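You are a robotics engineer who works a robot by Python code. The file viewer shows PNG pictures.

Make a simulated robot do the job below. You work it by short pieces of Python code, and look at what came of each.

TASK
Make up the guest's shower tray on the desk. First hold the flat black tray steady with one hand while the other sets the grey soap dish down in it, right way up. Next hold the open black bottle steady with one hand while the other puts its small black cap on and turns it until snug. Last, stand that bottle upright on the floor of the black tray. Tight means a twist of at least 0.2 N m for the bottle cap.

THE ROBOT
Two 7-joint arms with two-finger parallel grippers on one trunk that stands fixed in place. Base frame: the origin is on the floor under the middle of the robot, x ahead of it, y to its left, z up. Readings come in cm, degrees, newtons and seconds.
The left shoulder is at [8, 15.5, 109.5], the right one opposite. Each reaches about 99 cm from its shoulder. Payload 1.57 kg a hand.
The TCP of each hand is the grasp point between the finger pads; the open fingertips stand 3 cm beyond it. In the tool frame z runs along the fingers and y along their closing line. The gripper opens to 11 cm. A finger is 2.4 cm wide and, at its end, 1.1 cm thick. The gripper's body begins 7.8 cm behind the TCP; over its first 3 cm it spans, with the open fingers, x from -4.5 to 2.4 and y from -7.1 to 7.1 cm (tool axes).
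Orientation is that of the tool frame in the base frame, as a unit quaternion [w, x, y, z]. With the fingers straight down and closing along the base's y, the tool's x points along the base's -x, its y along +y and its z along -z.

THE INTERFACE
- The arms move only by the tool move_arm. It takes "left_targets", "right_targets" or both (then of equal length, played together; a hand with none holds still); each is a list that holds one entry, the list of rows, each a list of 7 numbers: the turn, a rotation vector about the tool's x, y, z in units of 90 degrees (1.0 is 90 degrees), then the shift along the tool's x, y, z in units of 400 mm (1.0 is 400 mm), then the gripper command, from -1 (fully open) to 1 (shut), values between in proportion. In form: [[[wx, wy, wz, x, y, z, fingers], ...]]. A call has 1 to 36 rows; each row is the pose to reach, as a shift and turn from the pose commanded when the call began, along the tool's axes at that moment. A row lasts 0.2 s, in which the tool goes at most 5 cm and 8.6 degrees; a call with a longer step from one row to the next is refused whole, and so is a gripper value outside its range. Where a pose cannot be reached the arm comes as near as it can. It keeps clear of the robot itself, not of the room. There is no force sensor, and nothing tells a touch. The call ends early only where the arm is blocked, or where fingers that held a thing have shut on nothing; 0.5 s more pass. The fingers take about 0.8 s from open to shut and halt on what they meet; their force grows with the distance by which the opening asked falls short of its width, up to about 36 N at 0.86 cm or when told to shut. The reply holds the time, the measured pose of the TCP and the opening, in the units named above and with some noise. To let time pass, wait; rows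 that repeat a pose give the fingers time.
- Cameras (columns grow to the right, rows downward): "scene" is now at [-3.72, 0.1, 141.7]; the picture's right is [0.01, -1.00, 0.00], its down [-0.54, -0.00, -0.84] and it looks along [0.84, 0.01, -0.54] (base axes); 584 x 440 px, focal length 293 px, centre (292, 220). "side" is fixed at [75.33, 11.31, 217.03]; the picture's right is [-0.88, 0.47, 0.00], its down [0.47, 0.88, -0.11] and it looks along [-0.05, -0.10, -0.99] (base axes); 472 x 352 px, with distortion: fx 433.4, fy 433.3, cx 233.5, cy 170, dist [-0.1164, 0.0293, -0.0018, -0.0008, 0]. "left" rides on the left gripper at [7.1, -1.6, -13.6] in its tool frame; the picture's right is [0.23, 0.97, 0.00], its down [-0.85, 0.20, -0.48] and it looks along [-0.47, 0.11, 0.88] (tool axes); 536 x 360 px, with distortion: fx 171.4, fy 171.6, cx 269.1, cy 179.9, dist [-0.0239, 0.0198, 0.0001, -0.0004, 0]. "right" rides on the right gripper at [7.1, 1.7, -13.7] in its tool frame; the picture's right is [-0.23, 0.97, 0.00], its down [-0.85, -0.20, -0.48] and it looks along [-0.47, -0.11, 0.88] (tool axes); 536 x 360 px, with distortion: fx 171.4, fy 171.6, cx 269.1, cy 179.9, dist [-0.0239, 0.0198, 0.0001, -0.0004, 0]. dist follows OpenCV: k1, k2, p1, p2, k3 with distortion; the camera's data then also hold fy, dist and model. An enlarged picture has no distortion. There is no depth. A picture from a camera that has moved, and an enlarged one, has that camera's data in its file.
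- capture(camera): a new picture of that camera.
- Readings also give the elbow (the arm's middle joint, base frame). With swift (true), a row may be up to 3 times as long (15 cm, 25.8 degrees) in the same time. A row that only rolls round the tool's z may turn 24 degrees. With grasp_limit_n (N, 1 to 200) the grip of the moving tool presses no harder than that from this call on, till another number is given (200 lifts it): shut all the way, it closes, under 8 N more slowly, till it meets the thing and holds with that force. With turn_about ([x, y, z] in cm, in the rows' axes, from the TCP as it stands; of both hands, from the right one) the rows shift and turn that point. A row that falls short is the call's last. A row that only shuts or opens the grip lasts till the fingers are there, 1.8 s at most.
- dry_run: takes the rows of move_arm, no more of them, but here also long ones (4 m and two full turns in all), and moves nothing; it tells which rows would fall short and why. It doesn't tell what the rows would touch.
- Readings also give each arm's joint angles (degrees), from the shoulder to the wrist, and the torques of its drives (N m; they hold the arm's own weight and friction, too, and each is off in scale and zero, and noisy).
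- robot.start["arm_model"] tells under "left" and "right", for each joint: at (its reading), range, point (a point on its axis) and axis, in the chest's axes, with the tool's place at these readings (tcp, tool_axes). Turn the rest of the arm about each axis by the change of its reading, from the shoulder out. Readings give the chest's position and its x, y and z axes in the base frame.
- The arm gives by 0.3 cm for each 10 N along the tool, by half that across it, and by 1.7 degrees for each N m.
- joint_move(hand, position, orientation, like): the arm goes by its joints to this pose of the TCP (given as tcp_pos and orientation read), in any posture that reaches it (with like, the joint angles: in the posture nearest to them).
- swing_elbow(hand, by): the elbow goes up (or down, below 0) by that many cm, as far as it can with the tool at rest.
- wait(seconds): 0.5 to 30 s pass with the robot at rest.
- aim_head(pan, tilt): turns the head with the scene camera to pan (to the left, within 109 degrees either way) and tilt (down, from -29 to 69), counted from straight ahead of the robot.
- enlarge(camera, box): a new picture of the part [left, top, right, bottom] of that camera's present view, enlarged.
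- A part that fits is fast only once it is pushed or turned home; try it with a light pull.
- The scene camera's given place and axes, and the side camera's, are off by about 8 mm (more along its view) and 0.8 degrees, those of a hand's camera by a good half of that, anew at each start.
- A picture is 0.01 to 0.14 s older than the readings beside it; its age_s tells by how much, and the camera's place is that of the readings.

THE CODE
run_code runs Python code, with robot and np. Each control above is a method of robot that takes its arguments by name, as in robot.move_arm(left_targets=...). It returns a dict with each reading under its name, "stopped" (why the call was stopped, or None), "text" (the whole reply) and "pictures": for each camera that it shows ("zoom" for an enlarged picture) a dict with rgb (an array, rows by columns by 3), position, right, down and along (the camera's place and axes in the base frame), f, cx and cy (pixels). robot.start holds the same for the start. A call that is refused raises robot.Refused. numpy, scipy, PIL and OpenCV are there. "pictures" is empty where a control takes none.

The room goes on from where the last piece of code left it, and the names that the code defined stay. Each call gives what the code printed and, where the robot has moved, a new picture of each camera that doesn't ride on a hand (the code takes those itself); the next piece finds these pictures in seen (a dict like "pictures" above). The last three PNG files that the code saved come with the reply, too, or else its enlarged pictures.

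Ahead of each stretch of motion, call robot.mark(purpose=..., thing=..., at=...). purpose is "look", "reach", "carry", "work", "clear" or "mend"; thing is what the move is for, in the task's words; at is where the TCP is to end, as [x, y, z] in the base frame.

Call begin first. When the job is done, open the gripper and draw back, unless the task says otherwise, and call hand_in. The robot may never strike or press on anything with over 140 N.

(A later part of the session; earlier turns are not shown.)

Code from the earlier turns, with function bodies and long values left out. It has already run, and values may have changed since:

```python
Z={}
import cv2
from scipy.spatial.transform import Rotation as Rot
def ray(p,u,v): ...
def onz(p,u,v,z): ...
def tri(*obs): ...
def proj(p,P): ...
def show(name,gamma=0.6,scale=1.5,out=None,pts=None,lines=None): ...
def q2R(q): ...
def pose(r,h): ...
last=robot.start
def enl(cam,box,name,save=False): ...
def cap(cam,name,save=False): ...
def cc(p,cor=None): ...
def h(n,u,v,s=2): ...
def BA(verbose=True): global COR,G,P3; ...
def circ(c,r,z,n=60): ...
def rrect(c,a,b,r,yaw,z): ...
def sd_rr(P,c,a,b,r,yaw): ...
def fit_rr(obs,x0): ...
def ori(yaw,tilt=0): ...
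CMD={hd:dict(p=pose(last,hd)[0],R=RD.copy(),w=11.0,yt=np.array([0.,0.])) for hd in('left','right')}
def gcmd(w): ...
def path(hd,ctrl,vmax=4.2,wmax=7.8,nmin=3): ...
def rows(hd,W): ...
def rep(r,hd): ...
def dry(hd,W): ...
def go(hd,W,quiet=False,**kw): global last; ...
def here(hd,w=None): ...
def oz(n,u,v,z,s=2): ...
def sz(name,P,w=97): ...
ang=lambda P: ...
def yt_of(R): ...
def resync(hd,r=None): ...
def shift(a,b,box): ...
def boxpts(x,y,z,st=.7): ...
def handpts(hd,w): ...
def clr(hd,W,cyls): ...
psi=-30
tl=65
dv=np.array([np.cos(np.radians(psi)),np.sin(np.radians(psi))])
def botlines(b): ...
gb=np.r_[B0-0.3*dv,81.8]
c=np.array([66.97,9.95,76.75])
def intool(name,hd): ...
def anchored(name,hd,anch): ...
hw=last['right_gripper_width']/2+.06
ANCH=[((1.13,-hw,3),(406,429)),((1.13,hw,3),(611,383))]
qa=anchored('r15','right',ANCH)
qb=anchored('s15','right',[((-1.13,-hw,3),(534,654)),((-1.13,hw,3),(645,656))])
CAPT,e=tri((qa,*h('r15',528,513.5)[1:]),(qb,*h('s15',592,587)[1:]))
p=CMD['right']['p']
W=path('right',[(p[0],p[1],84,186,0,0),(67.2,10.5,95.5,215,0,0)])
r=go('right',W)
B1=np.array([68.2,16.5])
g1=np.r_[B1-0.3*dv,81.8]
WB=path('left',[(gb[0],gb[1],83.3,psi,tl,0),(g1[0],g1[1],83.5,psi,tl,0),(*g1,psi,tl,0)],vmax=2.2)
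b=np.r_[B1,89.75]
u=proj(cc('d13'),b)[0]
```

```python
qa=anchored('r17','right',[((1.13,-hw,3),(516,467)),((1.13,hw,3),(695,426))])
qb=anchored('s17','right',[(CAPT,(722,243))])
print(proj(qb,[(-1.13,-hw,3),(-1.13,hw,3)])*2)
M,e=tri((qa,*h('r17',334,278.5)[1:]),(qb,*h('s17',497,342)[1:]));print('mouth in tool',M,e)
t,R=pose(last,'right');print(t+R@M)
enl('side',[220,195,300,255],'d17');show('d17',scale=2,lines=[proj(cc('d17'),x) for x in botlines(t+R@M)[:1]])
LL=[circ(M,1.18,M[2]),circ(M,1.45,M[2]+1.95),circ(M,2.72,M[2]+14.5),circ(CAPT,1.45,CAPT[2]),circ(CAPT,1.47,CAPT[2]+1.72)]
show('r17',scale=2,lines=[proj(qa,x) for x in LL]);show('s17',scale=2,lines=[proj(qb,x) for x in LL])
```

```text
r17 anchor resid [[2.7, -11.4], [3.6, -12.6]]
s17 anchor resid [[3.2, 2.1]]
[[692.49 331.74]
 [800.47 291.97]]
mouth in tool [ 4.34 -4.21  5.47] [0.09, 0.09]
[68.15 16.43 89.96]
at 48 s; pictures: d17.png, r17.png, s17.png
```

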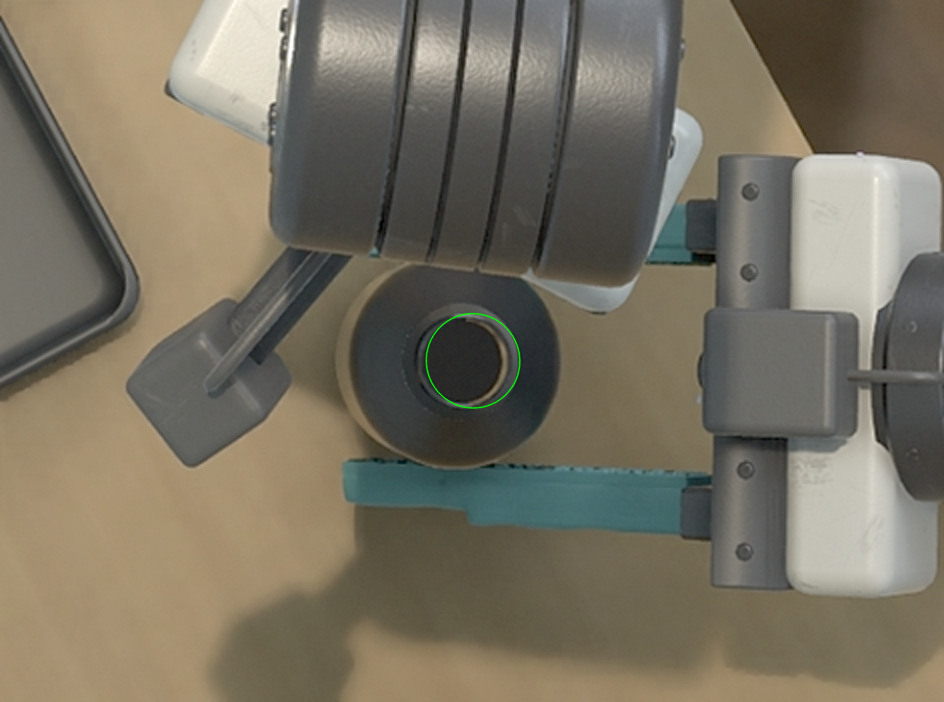

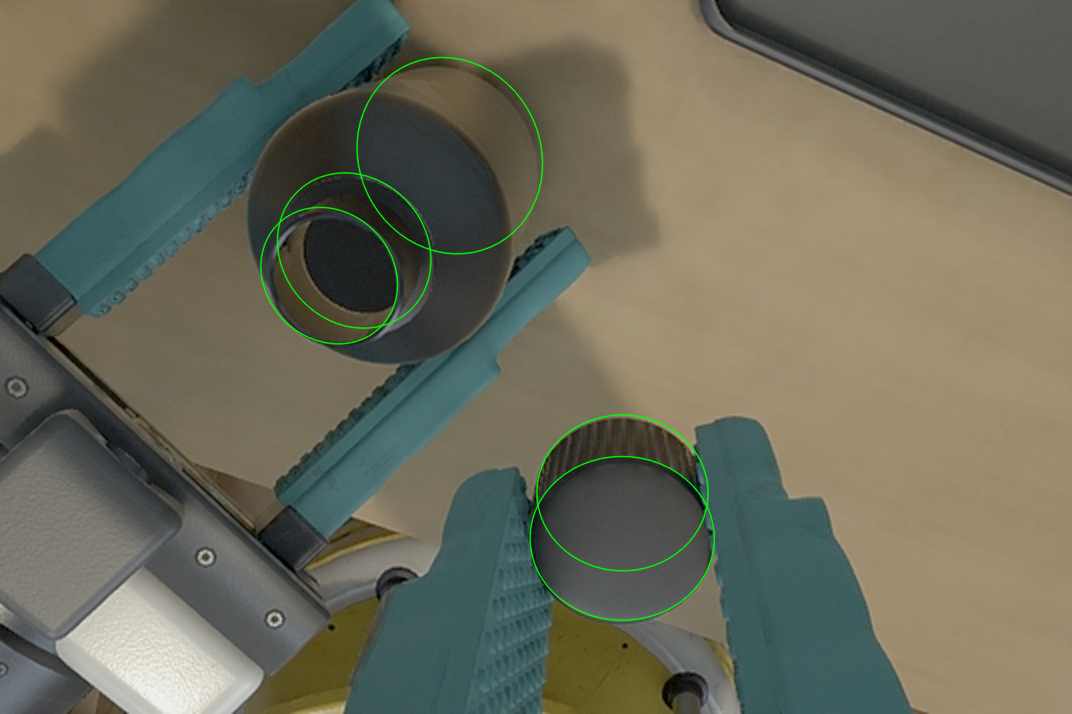

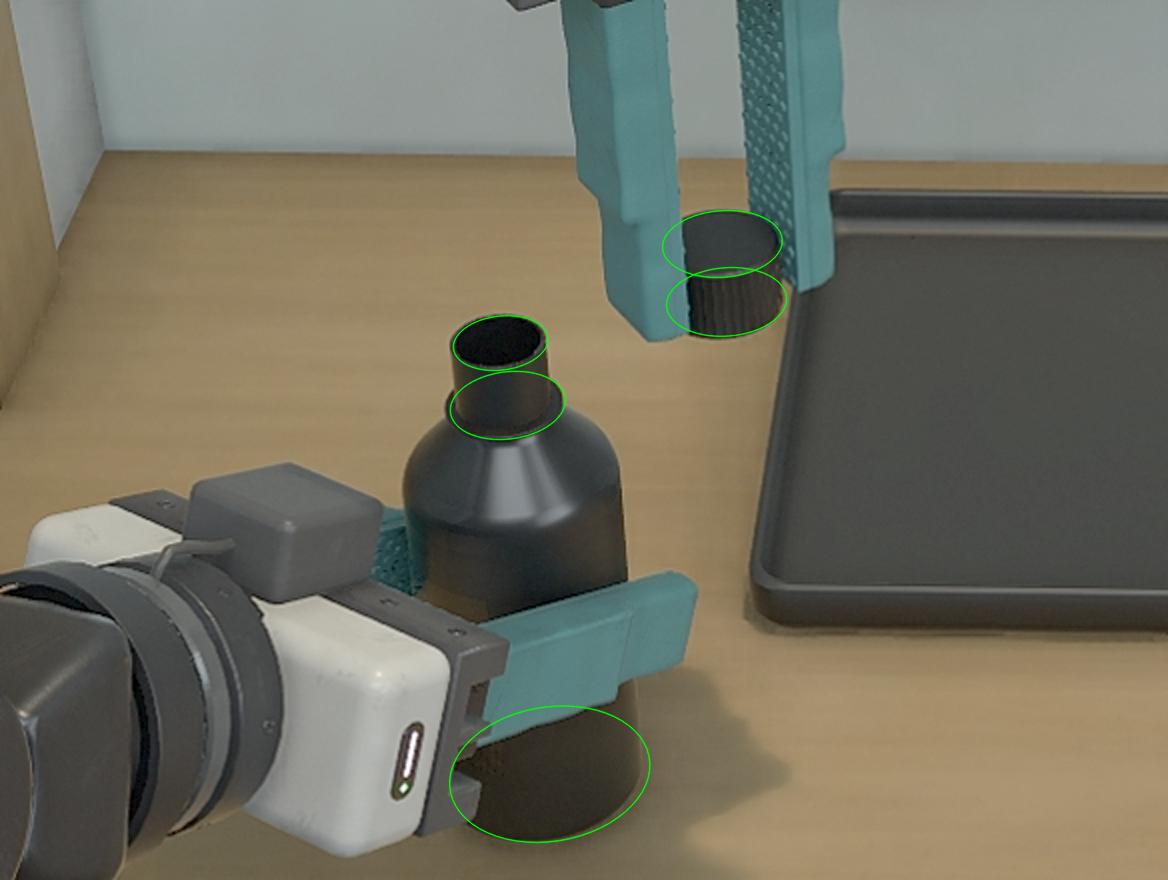

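```python
d=CMD['right']['R']@(M-np.array([CAPT[0],CAPT[1],3.36]))
p=CMD['right']['p']+d
ZT=p[2]   # commanded z where the cap's lower edge is level with the mouth
print(p)
W=path('right',[(p[0],p[1],ZT+1.8,215,0,0),(p[0],p[1],ZT+.6,215,0,0)],vmax=2.5)
r=dry('right',list(W)+[(p[0],p[1],ZT-1.4,215-20*i,0,0) for i in range(18)])
robot.mark(purpose='carry',thing='small black cap',at=[float(p[0]),float(p[1]),float(ZT-1.2)])
go('right',W)
enl('right',[215,100,325,200],'r18');sz('s18',b+[0,0,0],w=70)
qa=anchored('r18','right',ANCH)
M0=np.array([CAPT[0],CAPT[1],3.96])
LL=[circ(M0,1.45,M0[2]+1.95),circ(M0,2.75,M0[2]+4.2),circ(M0,2.72,M0[2]+14.5)]
show('r18',scale=2,lines=[proj(qa,x) for x in LL]);show('s18',scale=2)
```

```text
[68.28 16.44 93.39]
24 every row is in reach
right t 49.3 pos [68.27 16.46 93.8 ] err [-0.01  0.02 -0.19] rot err [-0.22 -0.07 -0.2 ] w 2.87 
  q [-7.4, 68.8, 52.2, 58.8, -56.5, 79.7, -160.9] tau [-5.01, -25.12, 7.15, -5.72, -0.31, -0.06, 0.01] elbow [44.76, -9.6, 122.58] stopped None
r18 anchor resid [[-0.7, -5.1], [0.1, -6.0]]
at 49 s; pictures: scene, side, r18.png, s18.png
```

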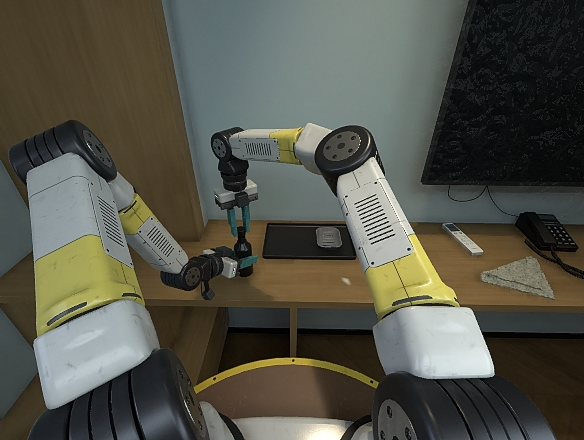

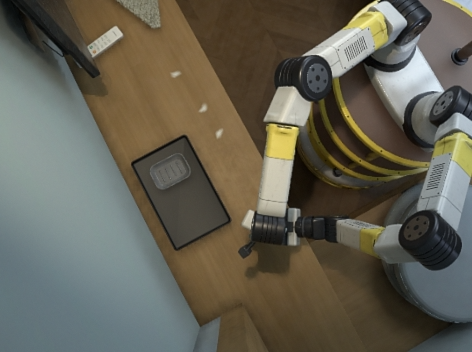

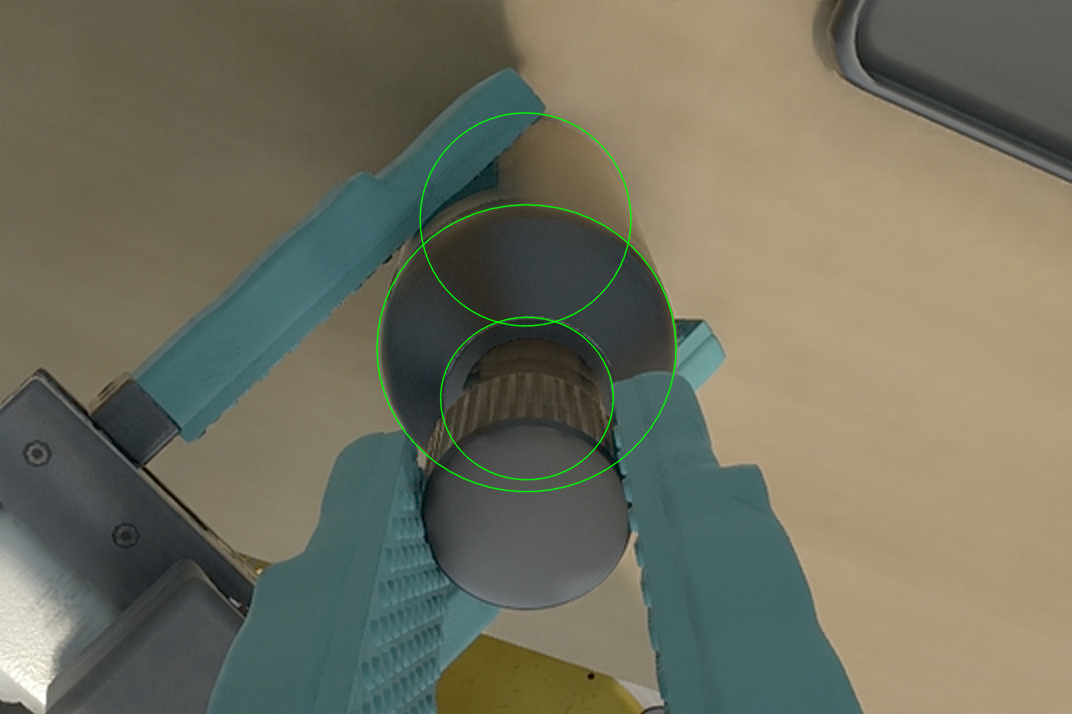

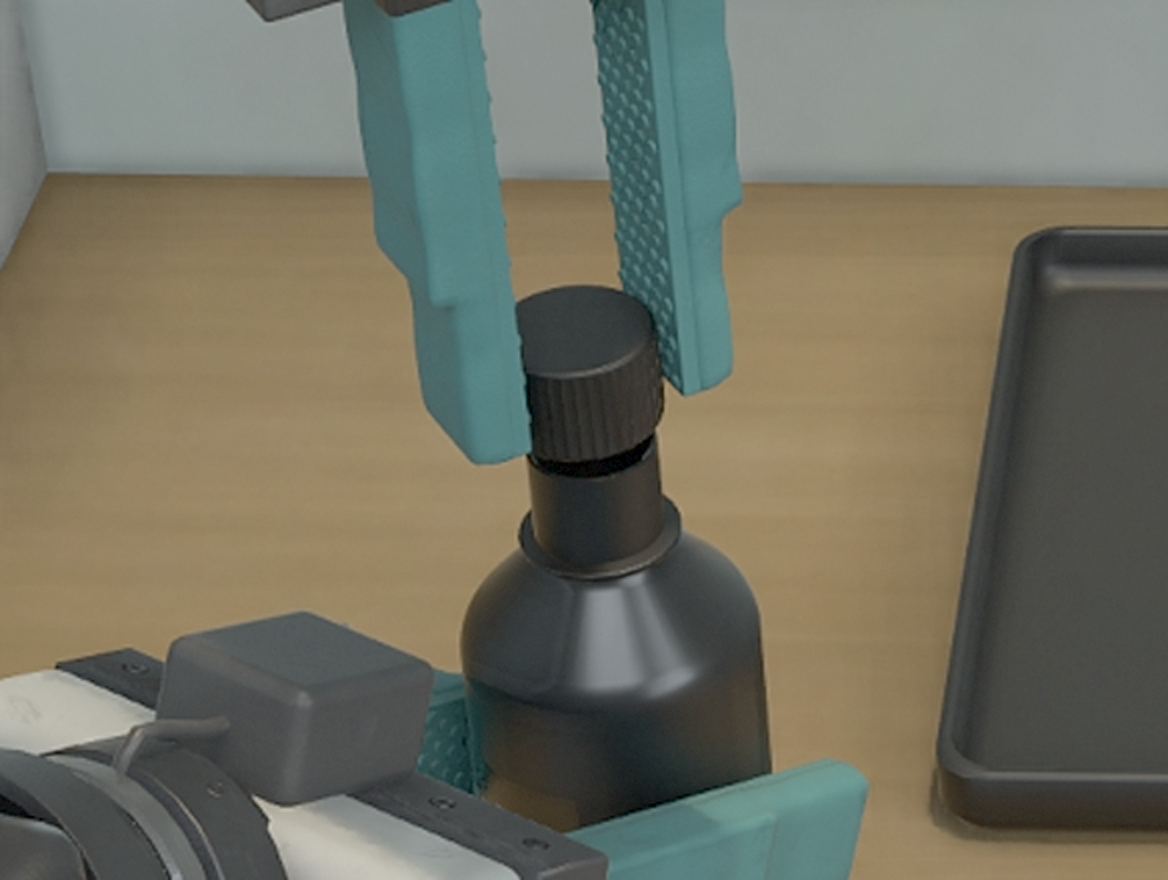

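```python
qb=anchored('s18','right',[(CAPT,(577.5,330))])
Rg,e=tri((qa,*h('r18',529,397)[1:]),(qb,*h('s18',600,533)[1:]));print('ring in tool',Rg,e)
dxy=CMD['right']['R']@np.array([Rg[0]-CAPT[0],Rg[1]-CAPT[1],0]);print(dxy)
assert np.linalg.norm(dxy)<.25
PX=CMD['right']['p'][:2]+dxy[:2]*.7
ZT=CMD['right']['p'][2]-(Rg[2]-1.95-3.36);print('ZT',ZT)
go('right',path('right',[(*PX,ZT-1.05,215,0,0)],vmax=.6));rep(last,'left')
enl('right',[215,100,325,200],'r19');sz('s19',b+[0,0,0],w=70)
show('r19',scale=2);show('s19',scale=2)
print('cap in scene',shift('s18','s19',[262,140,370,200]),'bottle',shift('s18','s19',[230,280,380,360]),'cap in hand',shift('r18','r19',[220,200,305,290]))
```

```text
s18 anchor resid [[1.3, 1.4]]
ring in tool [0.01 0.04 6.19] [0.03, 0.03]
[-0.03 -0.02  0.  ]
ZT 93.11509149799484
right t 51.0 pos [68.18 16.36 91.94] err [-0.08 -0.06 -0.13] rot err [ 0.03 -0.11 -0.2 ] w 2.87 
  q [-6.9, 69.8, 51.4, 60.1, -57.0, 77.6, -160.3] tau [-5.72, -24.95, 8.07, -6.06, -0.14, 0.25, -0.07] elbow [45.02, -10.04, 121.71] stopped None
left t 51.0 pos [67.8  16.63 81.94] err [-0.14 -0.02  0.14] rot err [0.02 0.12 0.02] w 5.41 
  q [31.1, 56.6, 13.2, 116.9, -48.7, -47.7, -11.5] tau [-3.82, -23.04, 3.94, -3.14, -0.31, -1.73, -0.14] elbow [38.2, 35.48, 124.92] stopped None
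cap in scene (7, 44, 0.82) bottle (0, 0, 0.92) cap in hand (0, 0, 0.84)
at 51 s; pictures: scene, side, r19.png, s19.png
```

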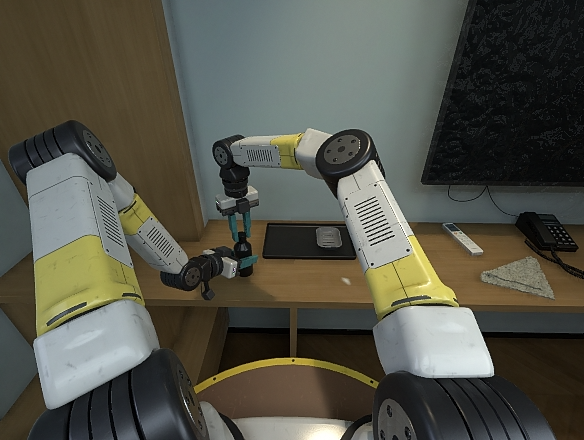

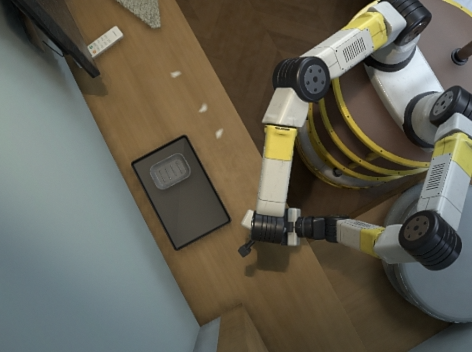

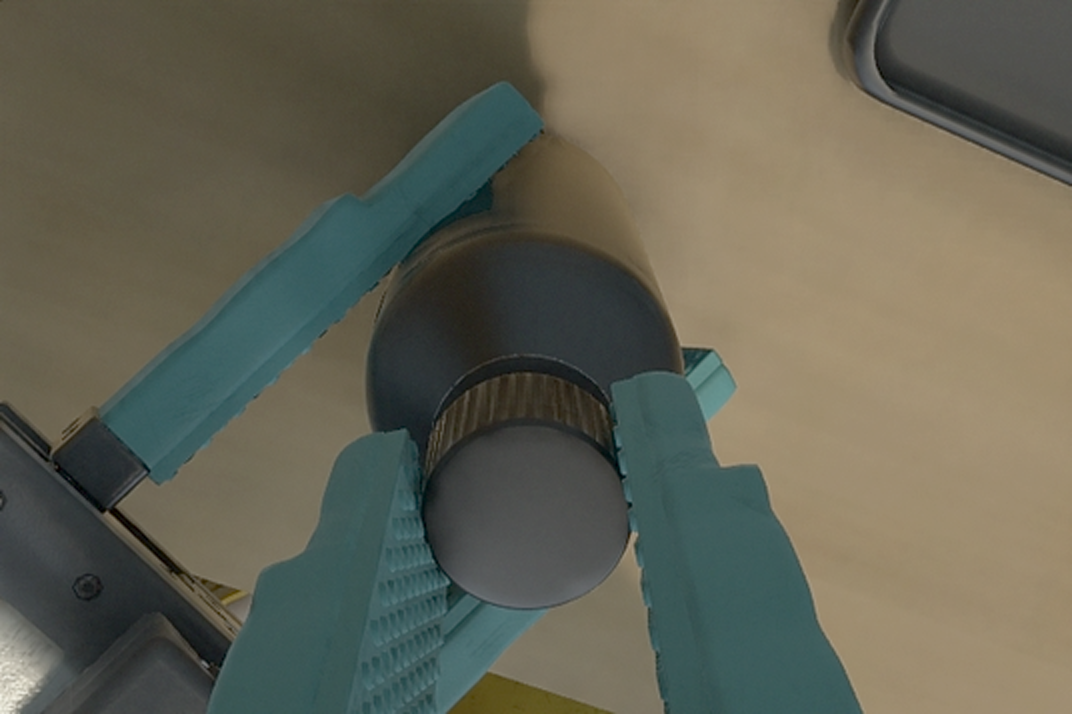

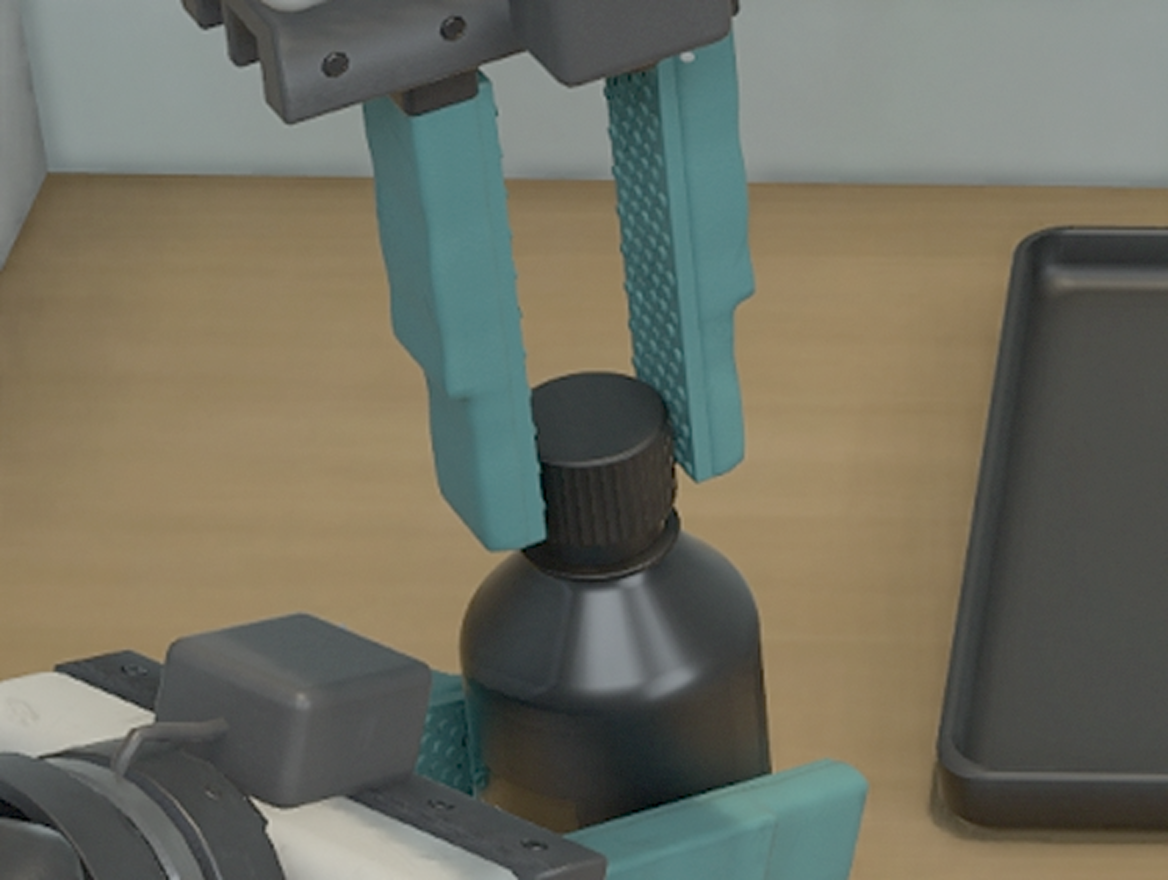

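```python
go('right',path('right',[(*PX,ZT-1.42,215,0,0)],vmax=.6,nmin=2));rep(last,'left')
enl('right',[215,100,325,200],'r20');sz('s20',b+[0,0,0],w=70)
show('r20',scale=2);show('s20',scale=2)
def shift(a,b,box):
    A=cv2.cvtColor(Z[a]['rgb'],cv2.COLOR_RGB2GRAY).astype(np.float32);B=cv2.cvtColor(Z[b]['rgb'],cv2.COLOR_RGB2GRAY).astype(np.float32)
    A=cv2.GaussianBlur(A,(0,0),.8)-cv2.GaussianBlur(A,(0,0),4);B=cv2.GaussianBlur(B,(0,0),.8)-cv2.GaussianBlur(B,(0,0),4)
    m=cv2.matchTemplate(B,A[box[1]:box[3],box[0]:box[2]],cv2.TM_CCOEFF_NORMED);_,s,_,l=cv2.minMaxLoc(m);x,y=l
    try:
        dx=(m[y,x+1]-m[y,x-1])/2/(2*m[y,x]-m[y,x+1]-m[y,x-1]);dy=(m[y+1,x]-m[y-1,x])/2/(2*m[y,x]-m[y+1,x]-m[y-1,x])
    except IndexError: dx=dy=0
    return np.array([x+dx-box[0]-(Z[b]['cx']-Z[a]['cx']),y+dy-box[1]-(Z[b]['cy']-Z[a]['cy']),s])
print('cap in scene',shift('s19','s20',[270,184,377,244]),'bottle',shift('s19','s20',[230,300,380,360]),'cap in hand',shift('r19','r20',[220,200,305,310]))
```

```text
right t 51.7 pos [68.19 16.39 91.94] err [-0.07 -0.03  0.24] rot err [ 0.03 -0.11 -0.2 ] w 2.87 
  q [-7.1, 69.9, 51.3, 59.7, -57.0, 77.8, -160.5] tau [-4.48, -21.2, 5.51, -5.46, -0.37, -0.27, -0.05] elbow [45.1, -9.35, 121.75] stopped None
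left t 51.7 pos [67.79 16.64 81.93] err [-0.15 -0.01  0.13] rot err [-0.18  0.23  0.18] w 5.41 
  q [31.2, 56.7, 13.3, 116.8, -48.9, -47.7, -11.2] tau [-4.65, -22.86, 4.17, -2.59, -0.64, -1.74, -0.26] elbow [38.31, 35.63, 124.95] stopped None
cap in scene [-0.5   0.01  0.95] bottle [-0.2   0.05  0.99] cap in hand [ 0.01 -0.    0.99]
at 52 s; pictures: scene, side, r20.png, s20.png
```

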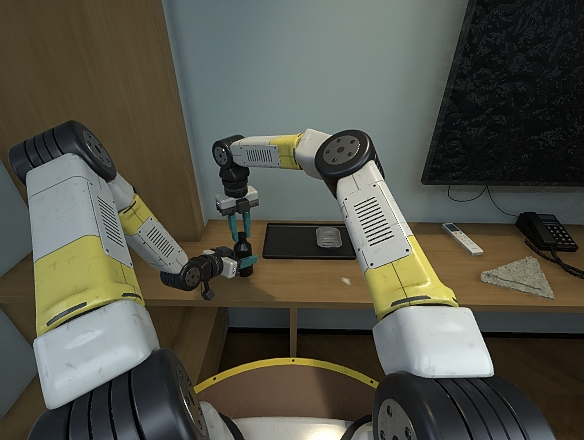

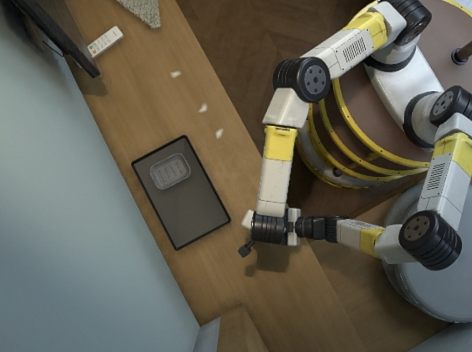

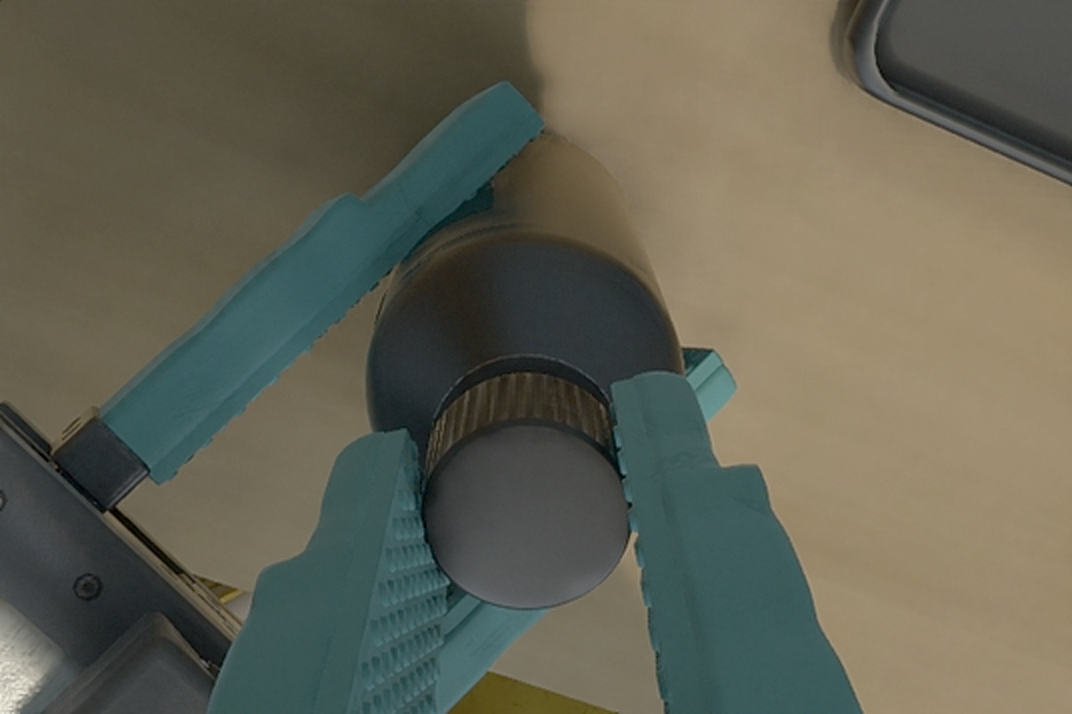

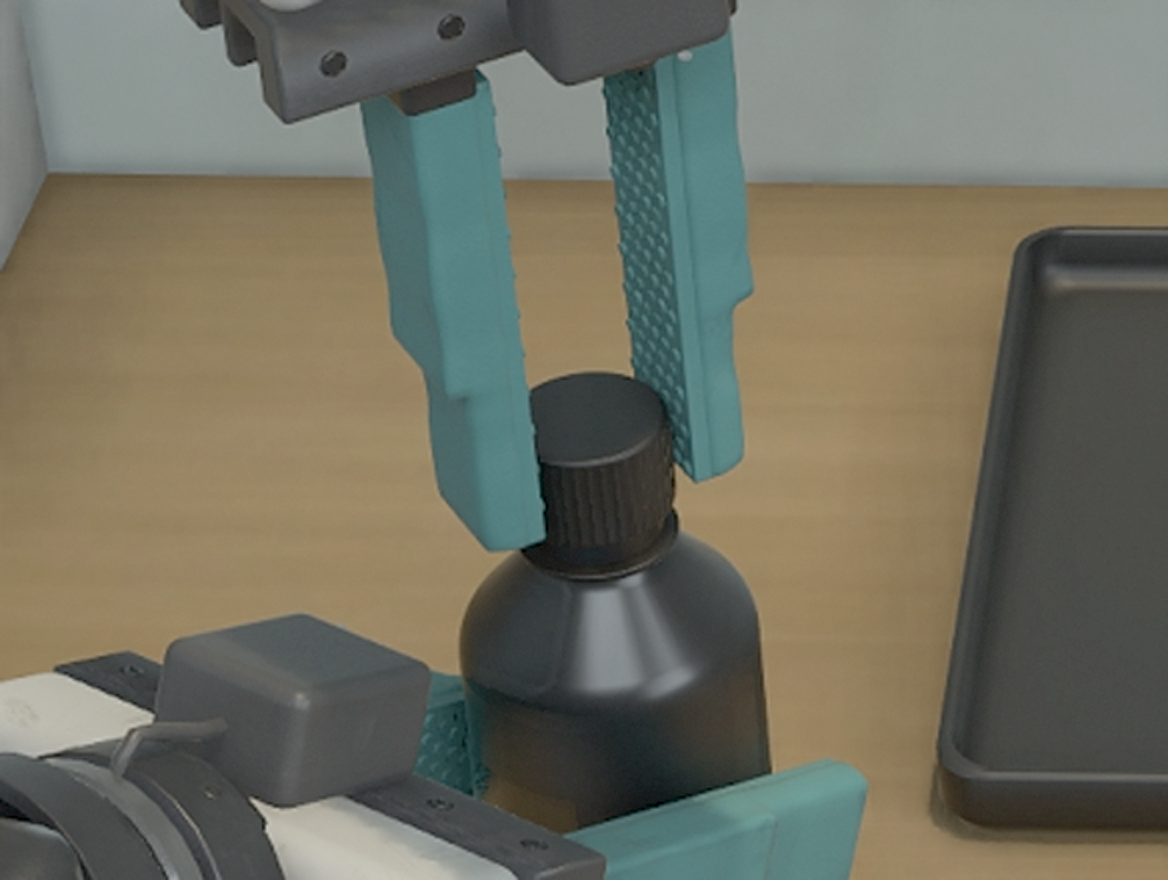

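```python
def turn(deg,step=20):
    n=int(np.ceil(deg/step));q=here('right')
    W=[q[:3]+[q[3]-deg*(i+1)/n]+q[4:] for i in range(n)]
    r=go('right',W,quiet=True)
    p,R=pose(r,'right');e=np.degrees(Rot.from_matrix(R@CMD['right']['R'].T).as_rotvec())
    print('turned',215-CMD['right']['yt'][0],'t',r['clock'],p,'roterr',e,'w',r['right_gripper_width'],'q7',r['right_joint angles'][6],'tau',r['right_joint torques'],'| left',r['left_tcp_pos'],r['left_joint torques'][4:])
    return r
robot.mark(purpose='work',thing='small black cap',at=[68.2,16.4,91.6])
enl('left',[150,60,390,220],'l20')
turn(180)
enl('right',[215,100,325,200],'r21');sz('s21',b+[0,0,0],w=70);enl('left',[150,60,390,220],'l21')
show('r21',scale=2);show('s21',scale=2)
print('label',shift('l20','l21',[268,225,330,305]))
```

```text
turned 180.0 t 53.9 [68.21 16.35 91.62] roterr [0.15 0.29 0.17] w 2.87 q7 8.8 tau [-5.29, -23.12, 4.07, -7.18, -0.11, -0.21, -0.03] | left [67.8, 16.63, 81.94] [-0.7, -1.85, -0.19]
label [ 0.   -0.01  0.99]
at 54 s; pictures: scene, side, r21.png, s21.png
```

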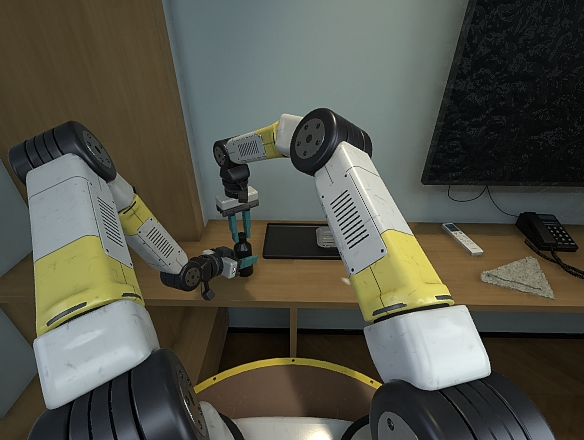

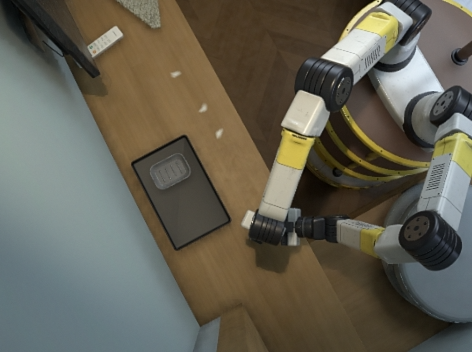

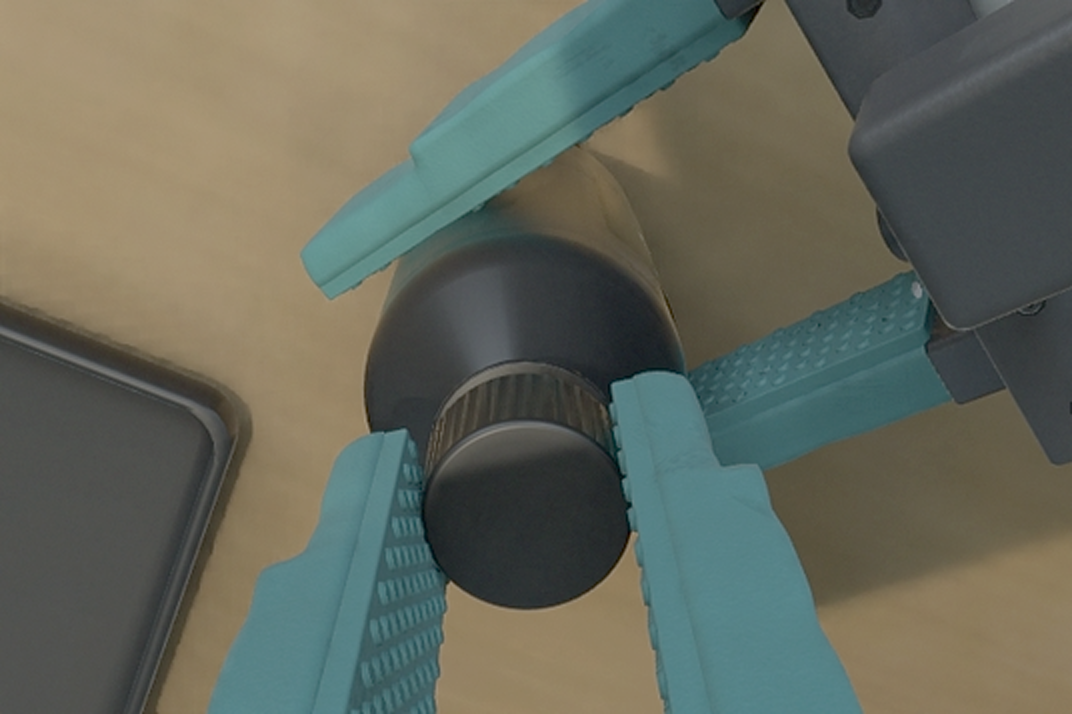

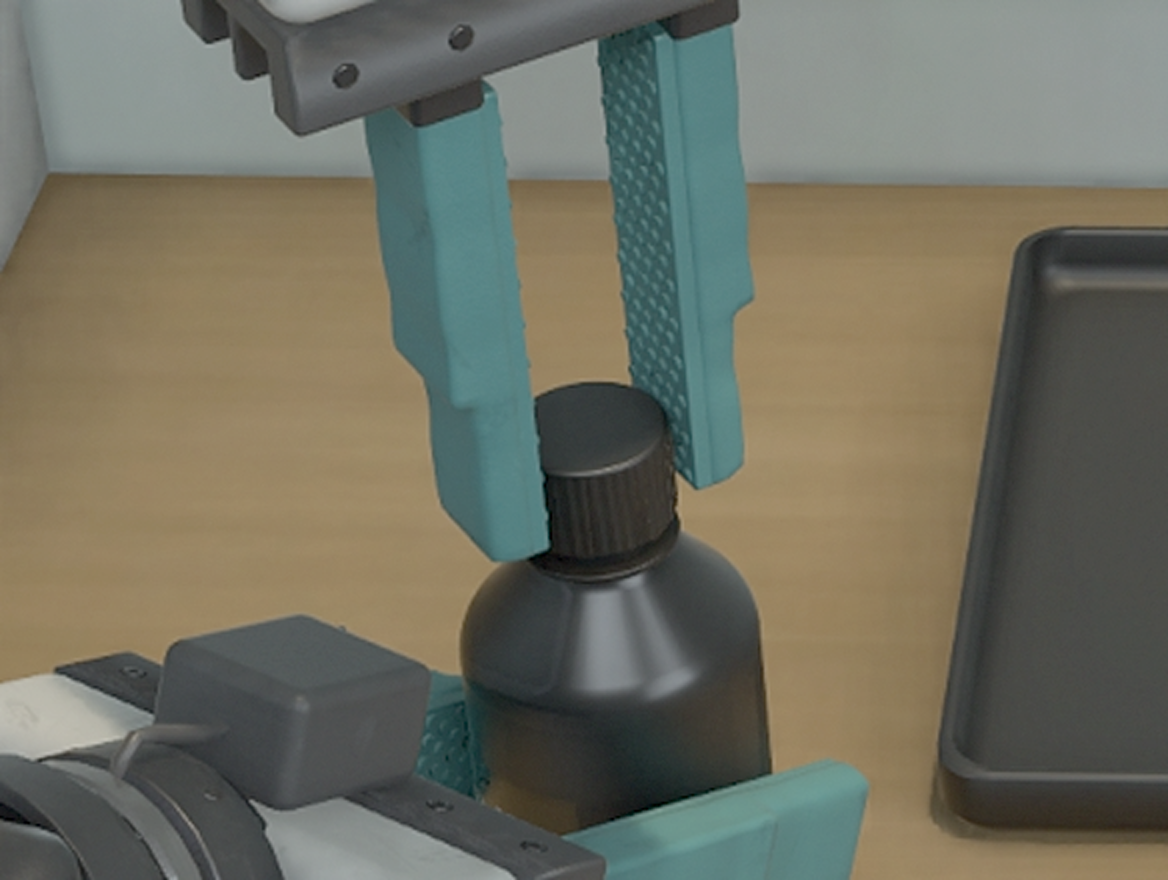

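```python
def turn(deg,step=20,dz=0):
    q=here('right');W=[]
    if dz:
        q[2]-=dz;q[3]-=8;deg-=8;W=[list(q)]
    n=int(np.ceil(deg/step))
    W+=[q[:3]+[q[3]-deg*(i+1)/n]+q[4:] for i in range(n)]
    r=go('right',W,quiet=True)
    p,R=pose(r,'right');e=np.degrees(Rot.from_matrix(R@CMD['right']['R'].T).as_rotvec())
    print('turned',215-CMD['right']['yt'][0],'t',r['clock'],p,'roterr',e,'w',r['right_gripper_width'],'q7',r['right_joint angles'][6],'tau',r['right_joint torques'],'| left',r['left_tcp_pos'],r['left_joint torques'][4:])
    return r
r=turn(80,dz=.12)
while abs(r['right_joint torques'][6]+.03)<.17 and r['right_joint angles'][6]<150 and not r['stopped']:
    r=turn(18)
enl('right',[215,100,325,200],'r22');sz('s22',b+[0,0,0],w=70);enl('left',[150,60,390,220],'l22')
show('r22',scale=2);show('s22',scale=2)
print('label',shift('l20','l22',[268,225,330,305]))
```

```text
turned 260.0 t 55.3 [68.12 16.47 91.71] roterr [-0.19 -0.17  0.33] w 2.87 q7 81.9 tau [-3.95, -22.27, 2.64, -7.71, 0.05, -0.29, 0.19] | left [67.79, 16.62, 81.94] [-0.31, -1.83, -0.25]
label [ 0.   -0.01  0.99]
at 55 s; pictures: scene, side, r22.png, s22.png
```

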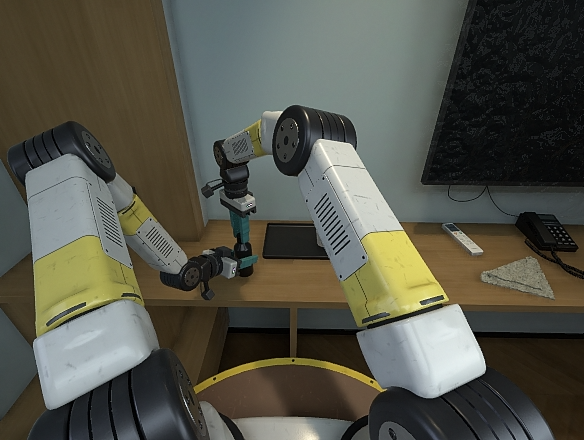

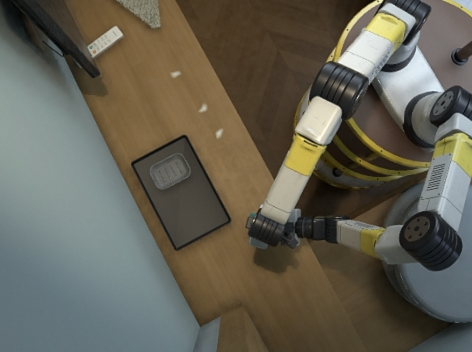

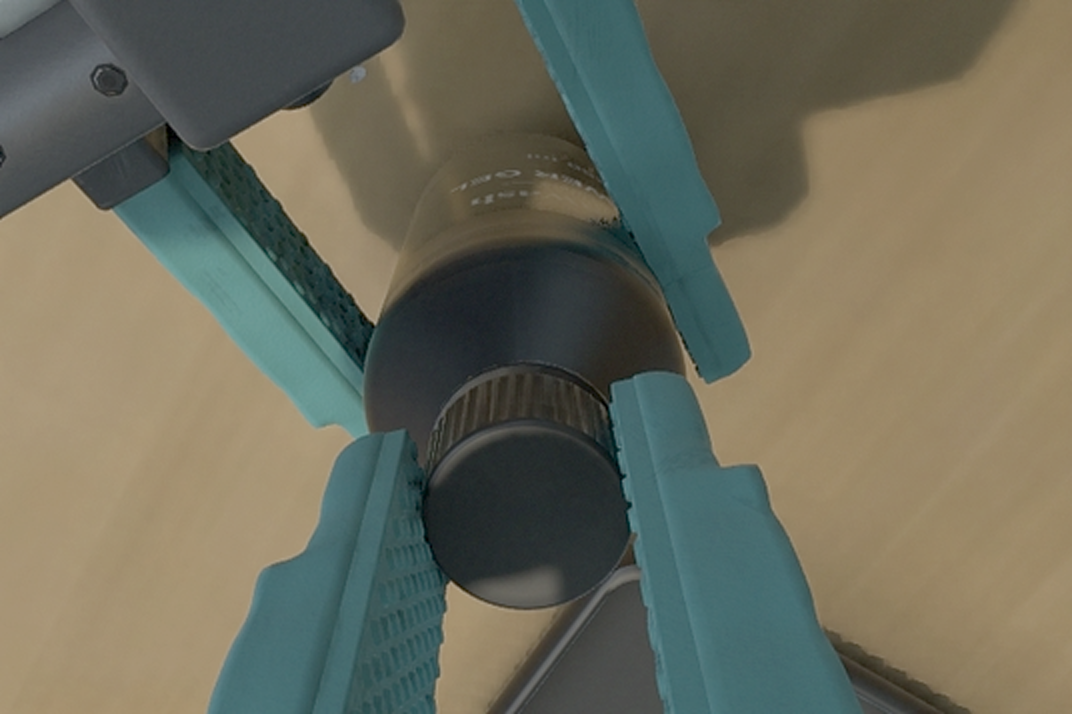

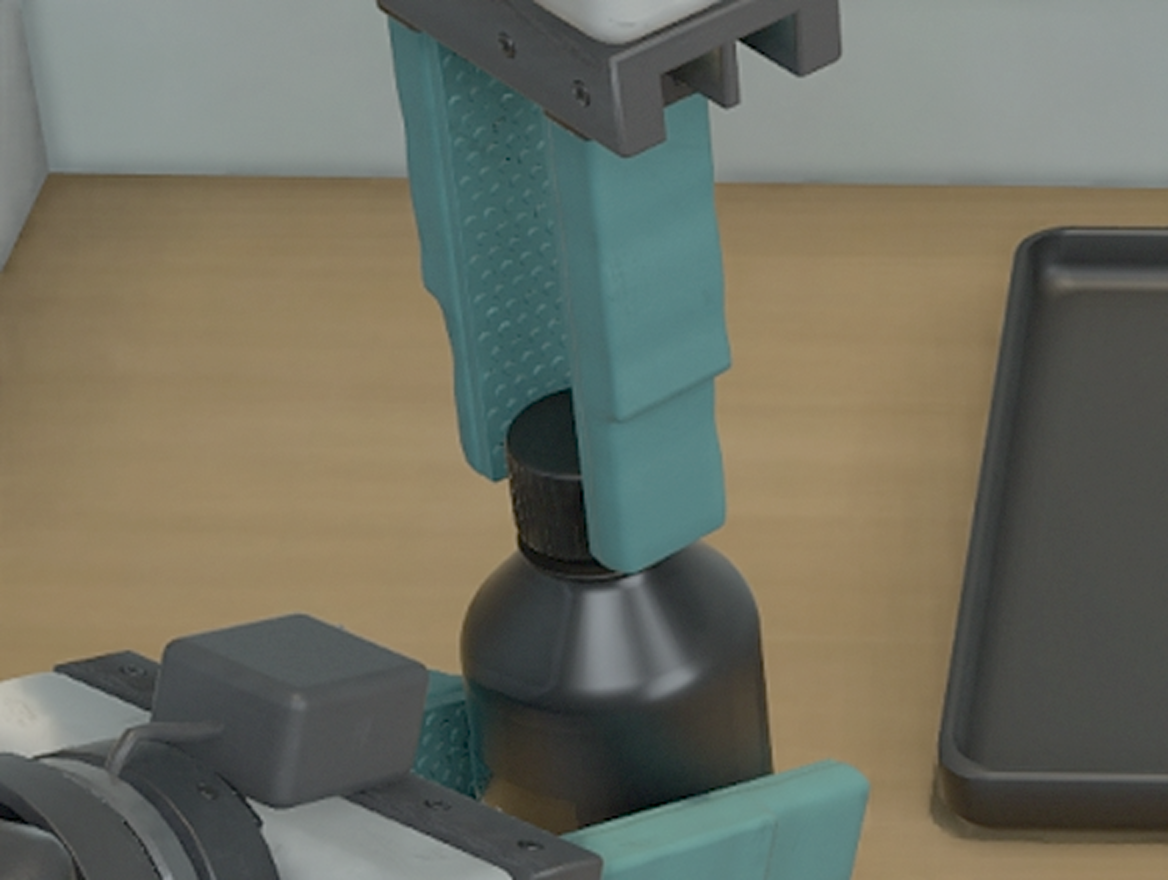

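```python
enl('right',[248,143,292,191],'r22c')
r=turn(10)
enl('right',[248,143,292,191],'r23c');enl('left',[150,60,390,220],'l23')
print('label',shift('l20','l23',[268,225,330,305]))
show('r22c',scale=1.5);show('r23c',scale=1.5)
```

```text
turned 270.0 t 55.8 [68.14 16.44 91.69] roterr [ 0.1  -0.05  0.49] w 2.87 q7 90.3 tau [-4.65, -22.34, 1.91, -8.17, 0.14, -0.22, 0.29] | left [67.8, 16.61, 81.94] [-0.03, -1.72, -0.09]
label [-0.   -0.01  0.99]
at 56 s; pictures: scene, side, r22c.png, r23c.png
```

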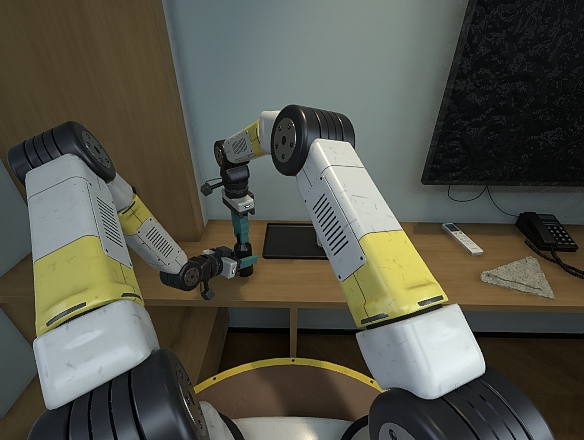

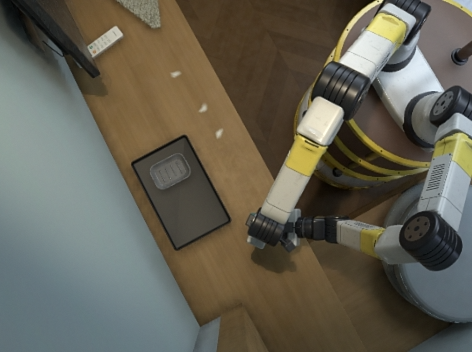

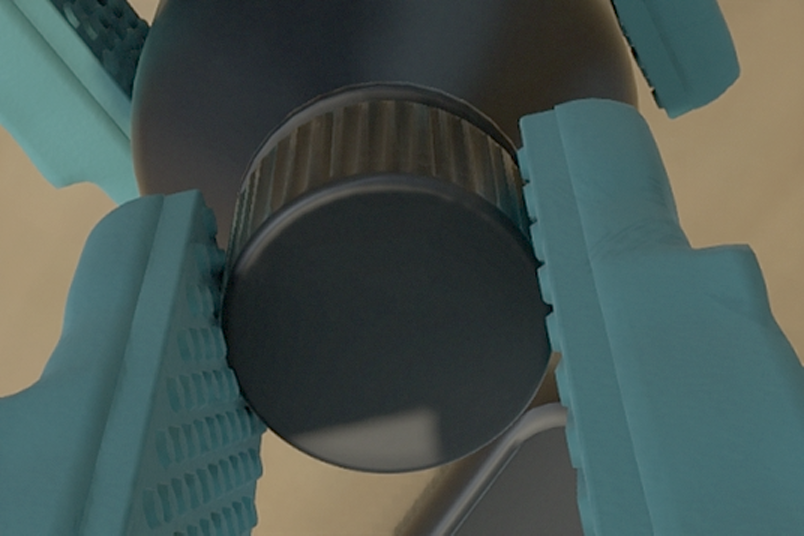

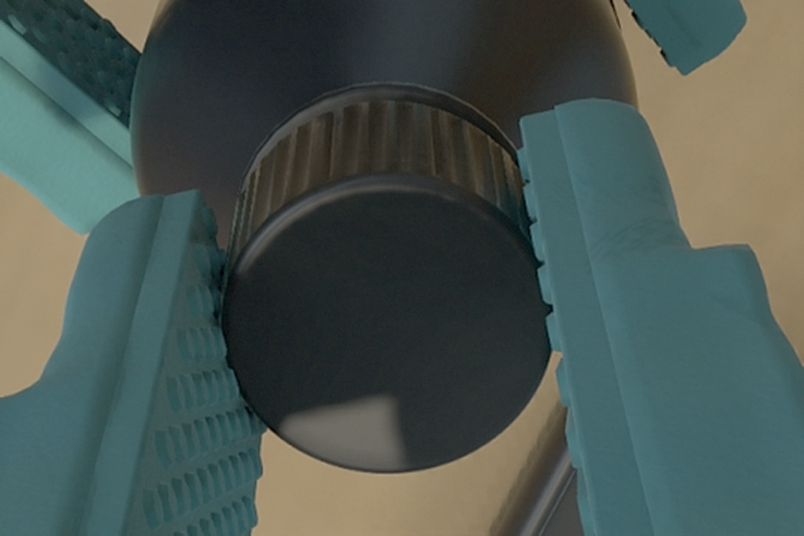

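```python
r=turn(5)
enl('right',[248,143,292,191],'r24c');enl('left',[150,60,390,220],'l24')
print('label',shift('l20','l24',[268,225,330,305]))
show('r24c',scale=1.5)
```

```text
turned 275.0 t 56.3 [68.11 16.46 91.69] roterr [ 0.04 -0.16  1.18] w 2.88 q7 94.4 tau [-4.68, -23.47, 1.99, -7.76, 0.52, 0.14, 0.65] | left [67.81, 16.62, 81.93] [0.47, -2.08, 0.07]
label [-0.01 -0.    0.99]
at 56 s; pictures: scene, side, r24c.png
```

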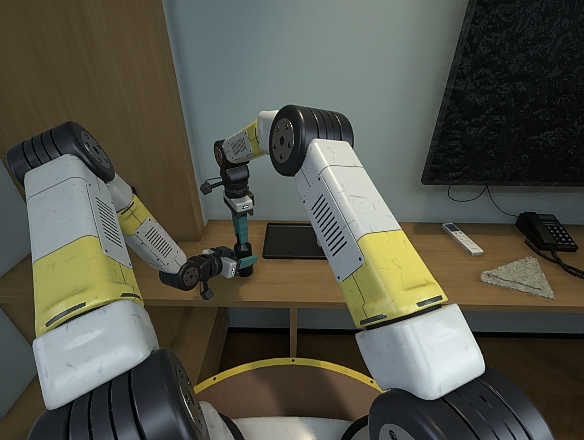

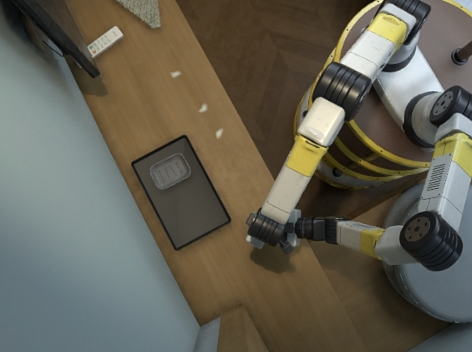

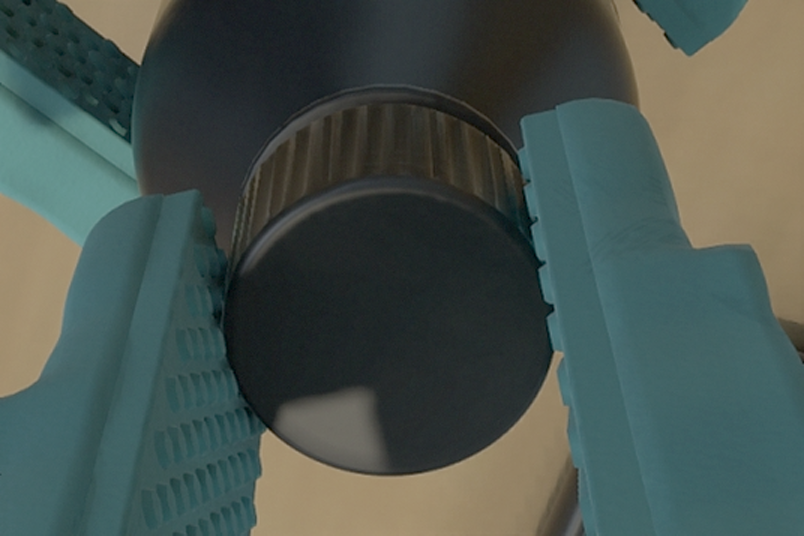

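```python
robot.mark(purpose='clear',thing='small black cap',at=[60,-16,101])
go('right',[here('right',5.5)])
assert last['right_gripper_width']>4.5
W=path('right',[(*PX,99.5,-60,0,6),(60,-16,101,-45,0,11)])
r=dry('right',W);assert 'every row' in r['text']
go('right',W);rep(last,'left')
sz('s25',b+[0,0,0],w=70);show('s25',scale=2)
B2=np.array([84.8,2.3]);g2=np.r_[B2-0.3*dv,81.8+.38]
WB=path('left',[(g1[0],g1[1],86.5,psi,tl,0),((g1[0]+g2[0])/2,(g1[1]+g2[1])/2,86.5,psi,tl,0),(g2[0],g2[1],86,psi,tl,0),(g2[0],g2[1],g2[2]+.2,psi,tl,0)],vmax=3)
WB=list(WB)+[(g2[0],g2[1],g2[2]-.05,psi,tl,0)]
clr('left',WB,[(85,-12.5,6.5,77.6)]);dry('left',WB)
```

```text
right t 57.0 pos [68.14 16.54 91.48] err [-0.12  0.12 -0.1 ] rot err [-0.06 -0.1   0.41] w 5.45 
  q [-26.0, 60.7, 5.3, 60.0, -14.2, 64.3, 95.1] tau [-4.79, -25.55, 2.03, -9.13, -0.09, -0.1, -0.04] elbow [40.19, -2.02, 127.66] stopped None
12 every row is in reach
right t 60.3 pos [ 60.   -15.94 100.91] err [ 0.    0.06 -0.09] rot err [-0.19 -0.17  0.08] w 10.93 
  q [3.9, 27.0, 8.3, 99.3, -16.1, 55.2, 57.8] tau [-3.77, -17.38, 2.62, -8.06, -0.27, -0.05, -0.03] elbow [29.37, -21.61, 142.26] stopped None
left t 60.3 pos [67.91 16.73 81.98] err [-0.03  0.08  0.18] rot err [0.03 0.28 0.28] w 5.41 
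  q [31.2, 56.7, 13.3, 116.6, -48.9, -47.6, -11.2] tau [-4.52, -23.42, 4.2, -2.66, -0.45, -1.65, -0.18] elbow [38.3, 35.31, 124.94] stopped None
[ 67.96  16.64  82.37 -30.    65.     0.  ] minz 78.9 [24.35]
[ 68.26  16.38  84.04 -30.    65.     0.  ] minz 80.6 [24.36]
[ 69.79  15.07  85.98 -30.    65.     0.  ] minz 82.5 [23.16]
[ 71.93  13.24  86.5  -30.    65.     0.  ] minz 83.1 [20.94]
[ 74.11  11.37  86.49 -30.    65.     0.  ] minz 83.0 [18.5]
[ 76.29   9.51  86.44 -30.    65.     0.  ] minz 83.0 [16.12]
[ 78.47   7.64  86.35 -30.    65.     0.  ] minz 82.9 [13.87]
[ 80.65   5.78  86.23 -30.    65.     0.  ] minz 82.8 [11.8]
[ 82.78   3.96  85.67 -30.    65.     0.  ] minz 82.2 [9.77]
[ 84.18   2.75  84.21 -30.    65.     0.  ] minz 80.8 [7.94]
[ 84.52   2.47  82.86 -30.    65.     0.  ] minz 79.4 [7.06]
[ 84.54   2.45  82.38 -30.    65.     0.  ] minz 78.9 [6.87]
[ 84.54   2.45  82.13 -30.    65.     0.  ] minz 78.7 [6.78]
13 every row is in reach
at 60 s; pictures: scene, side, s25.png
```

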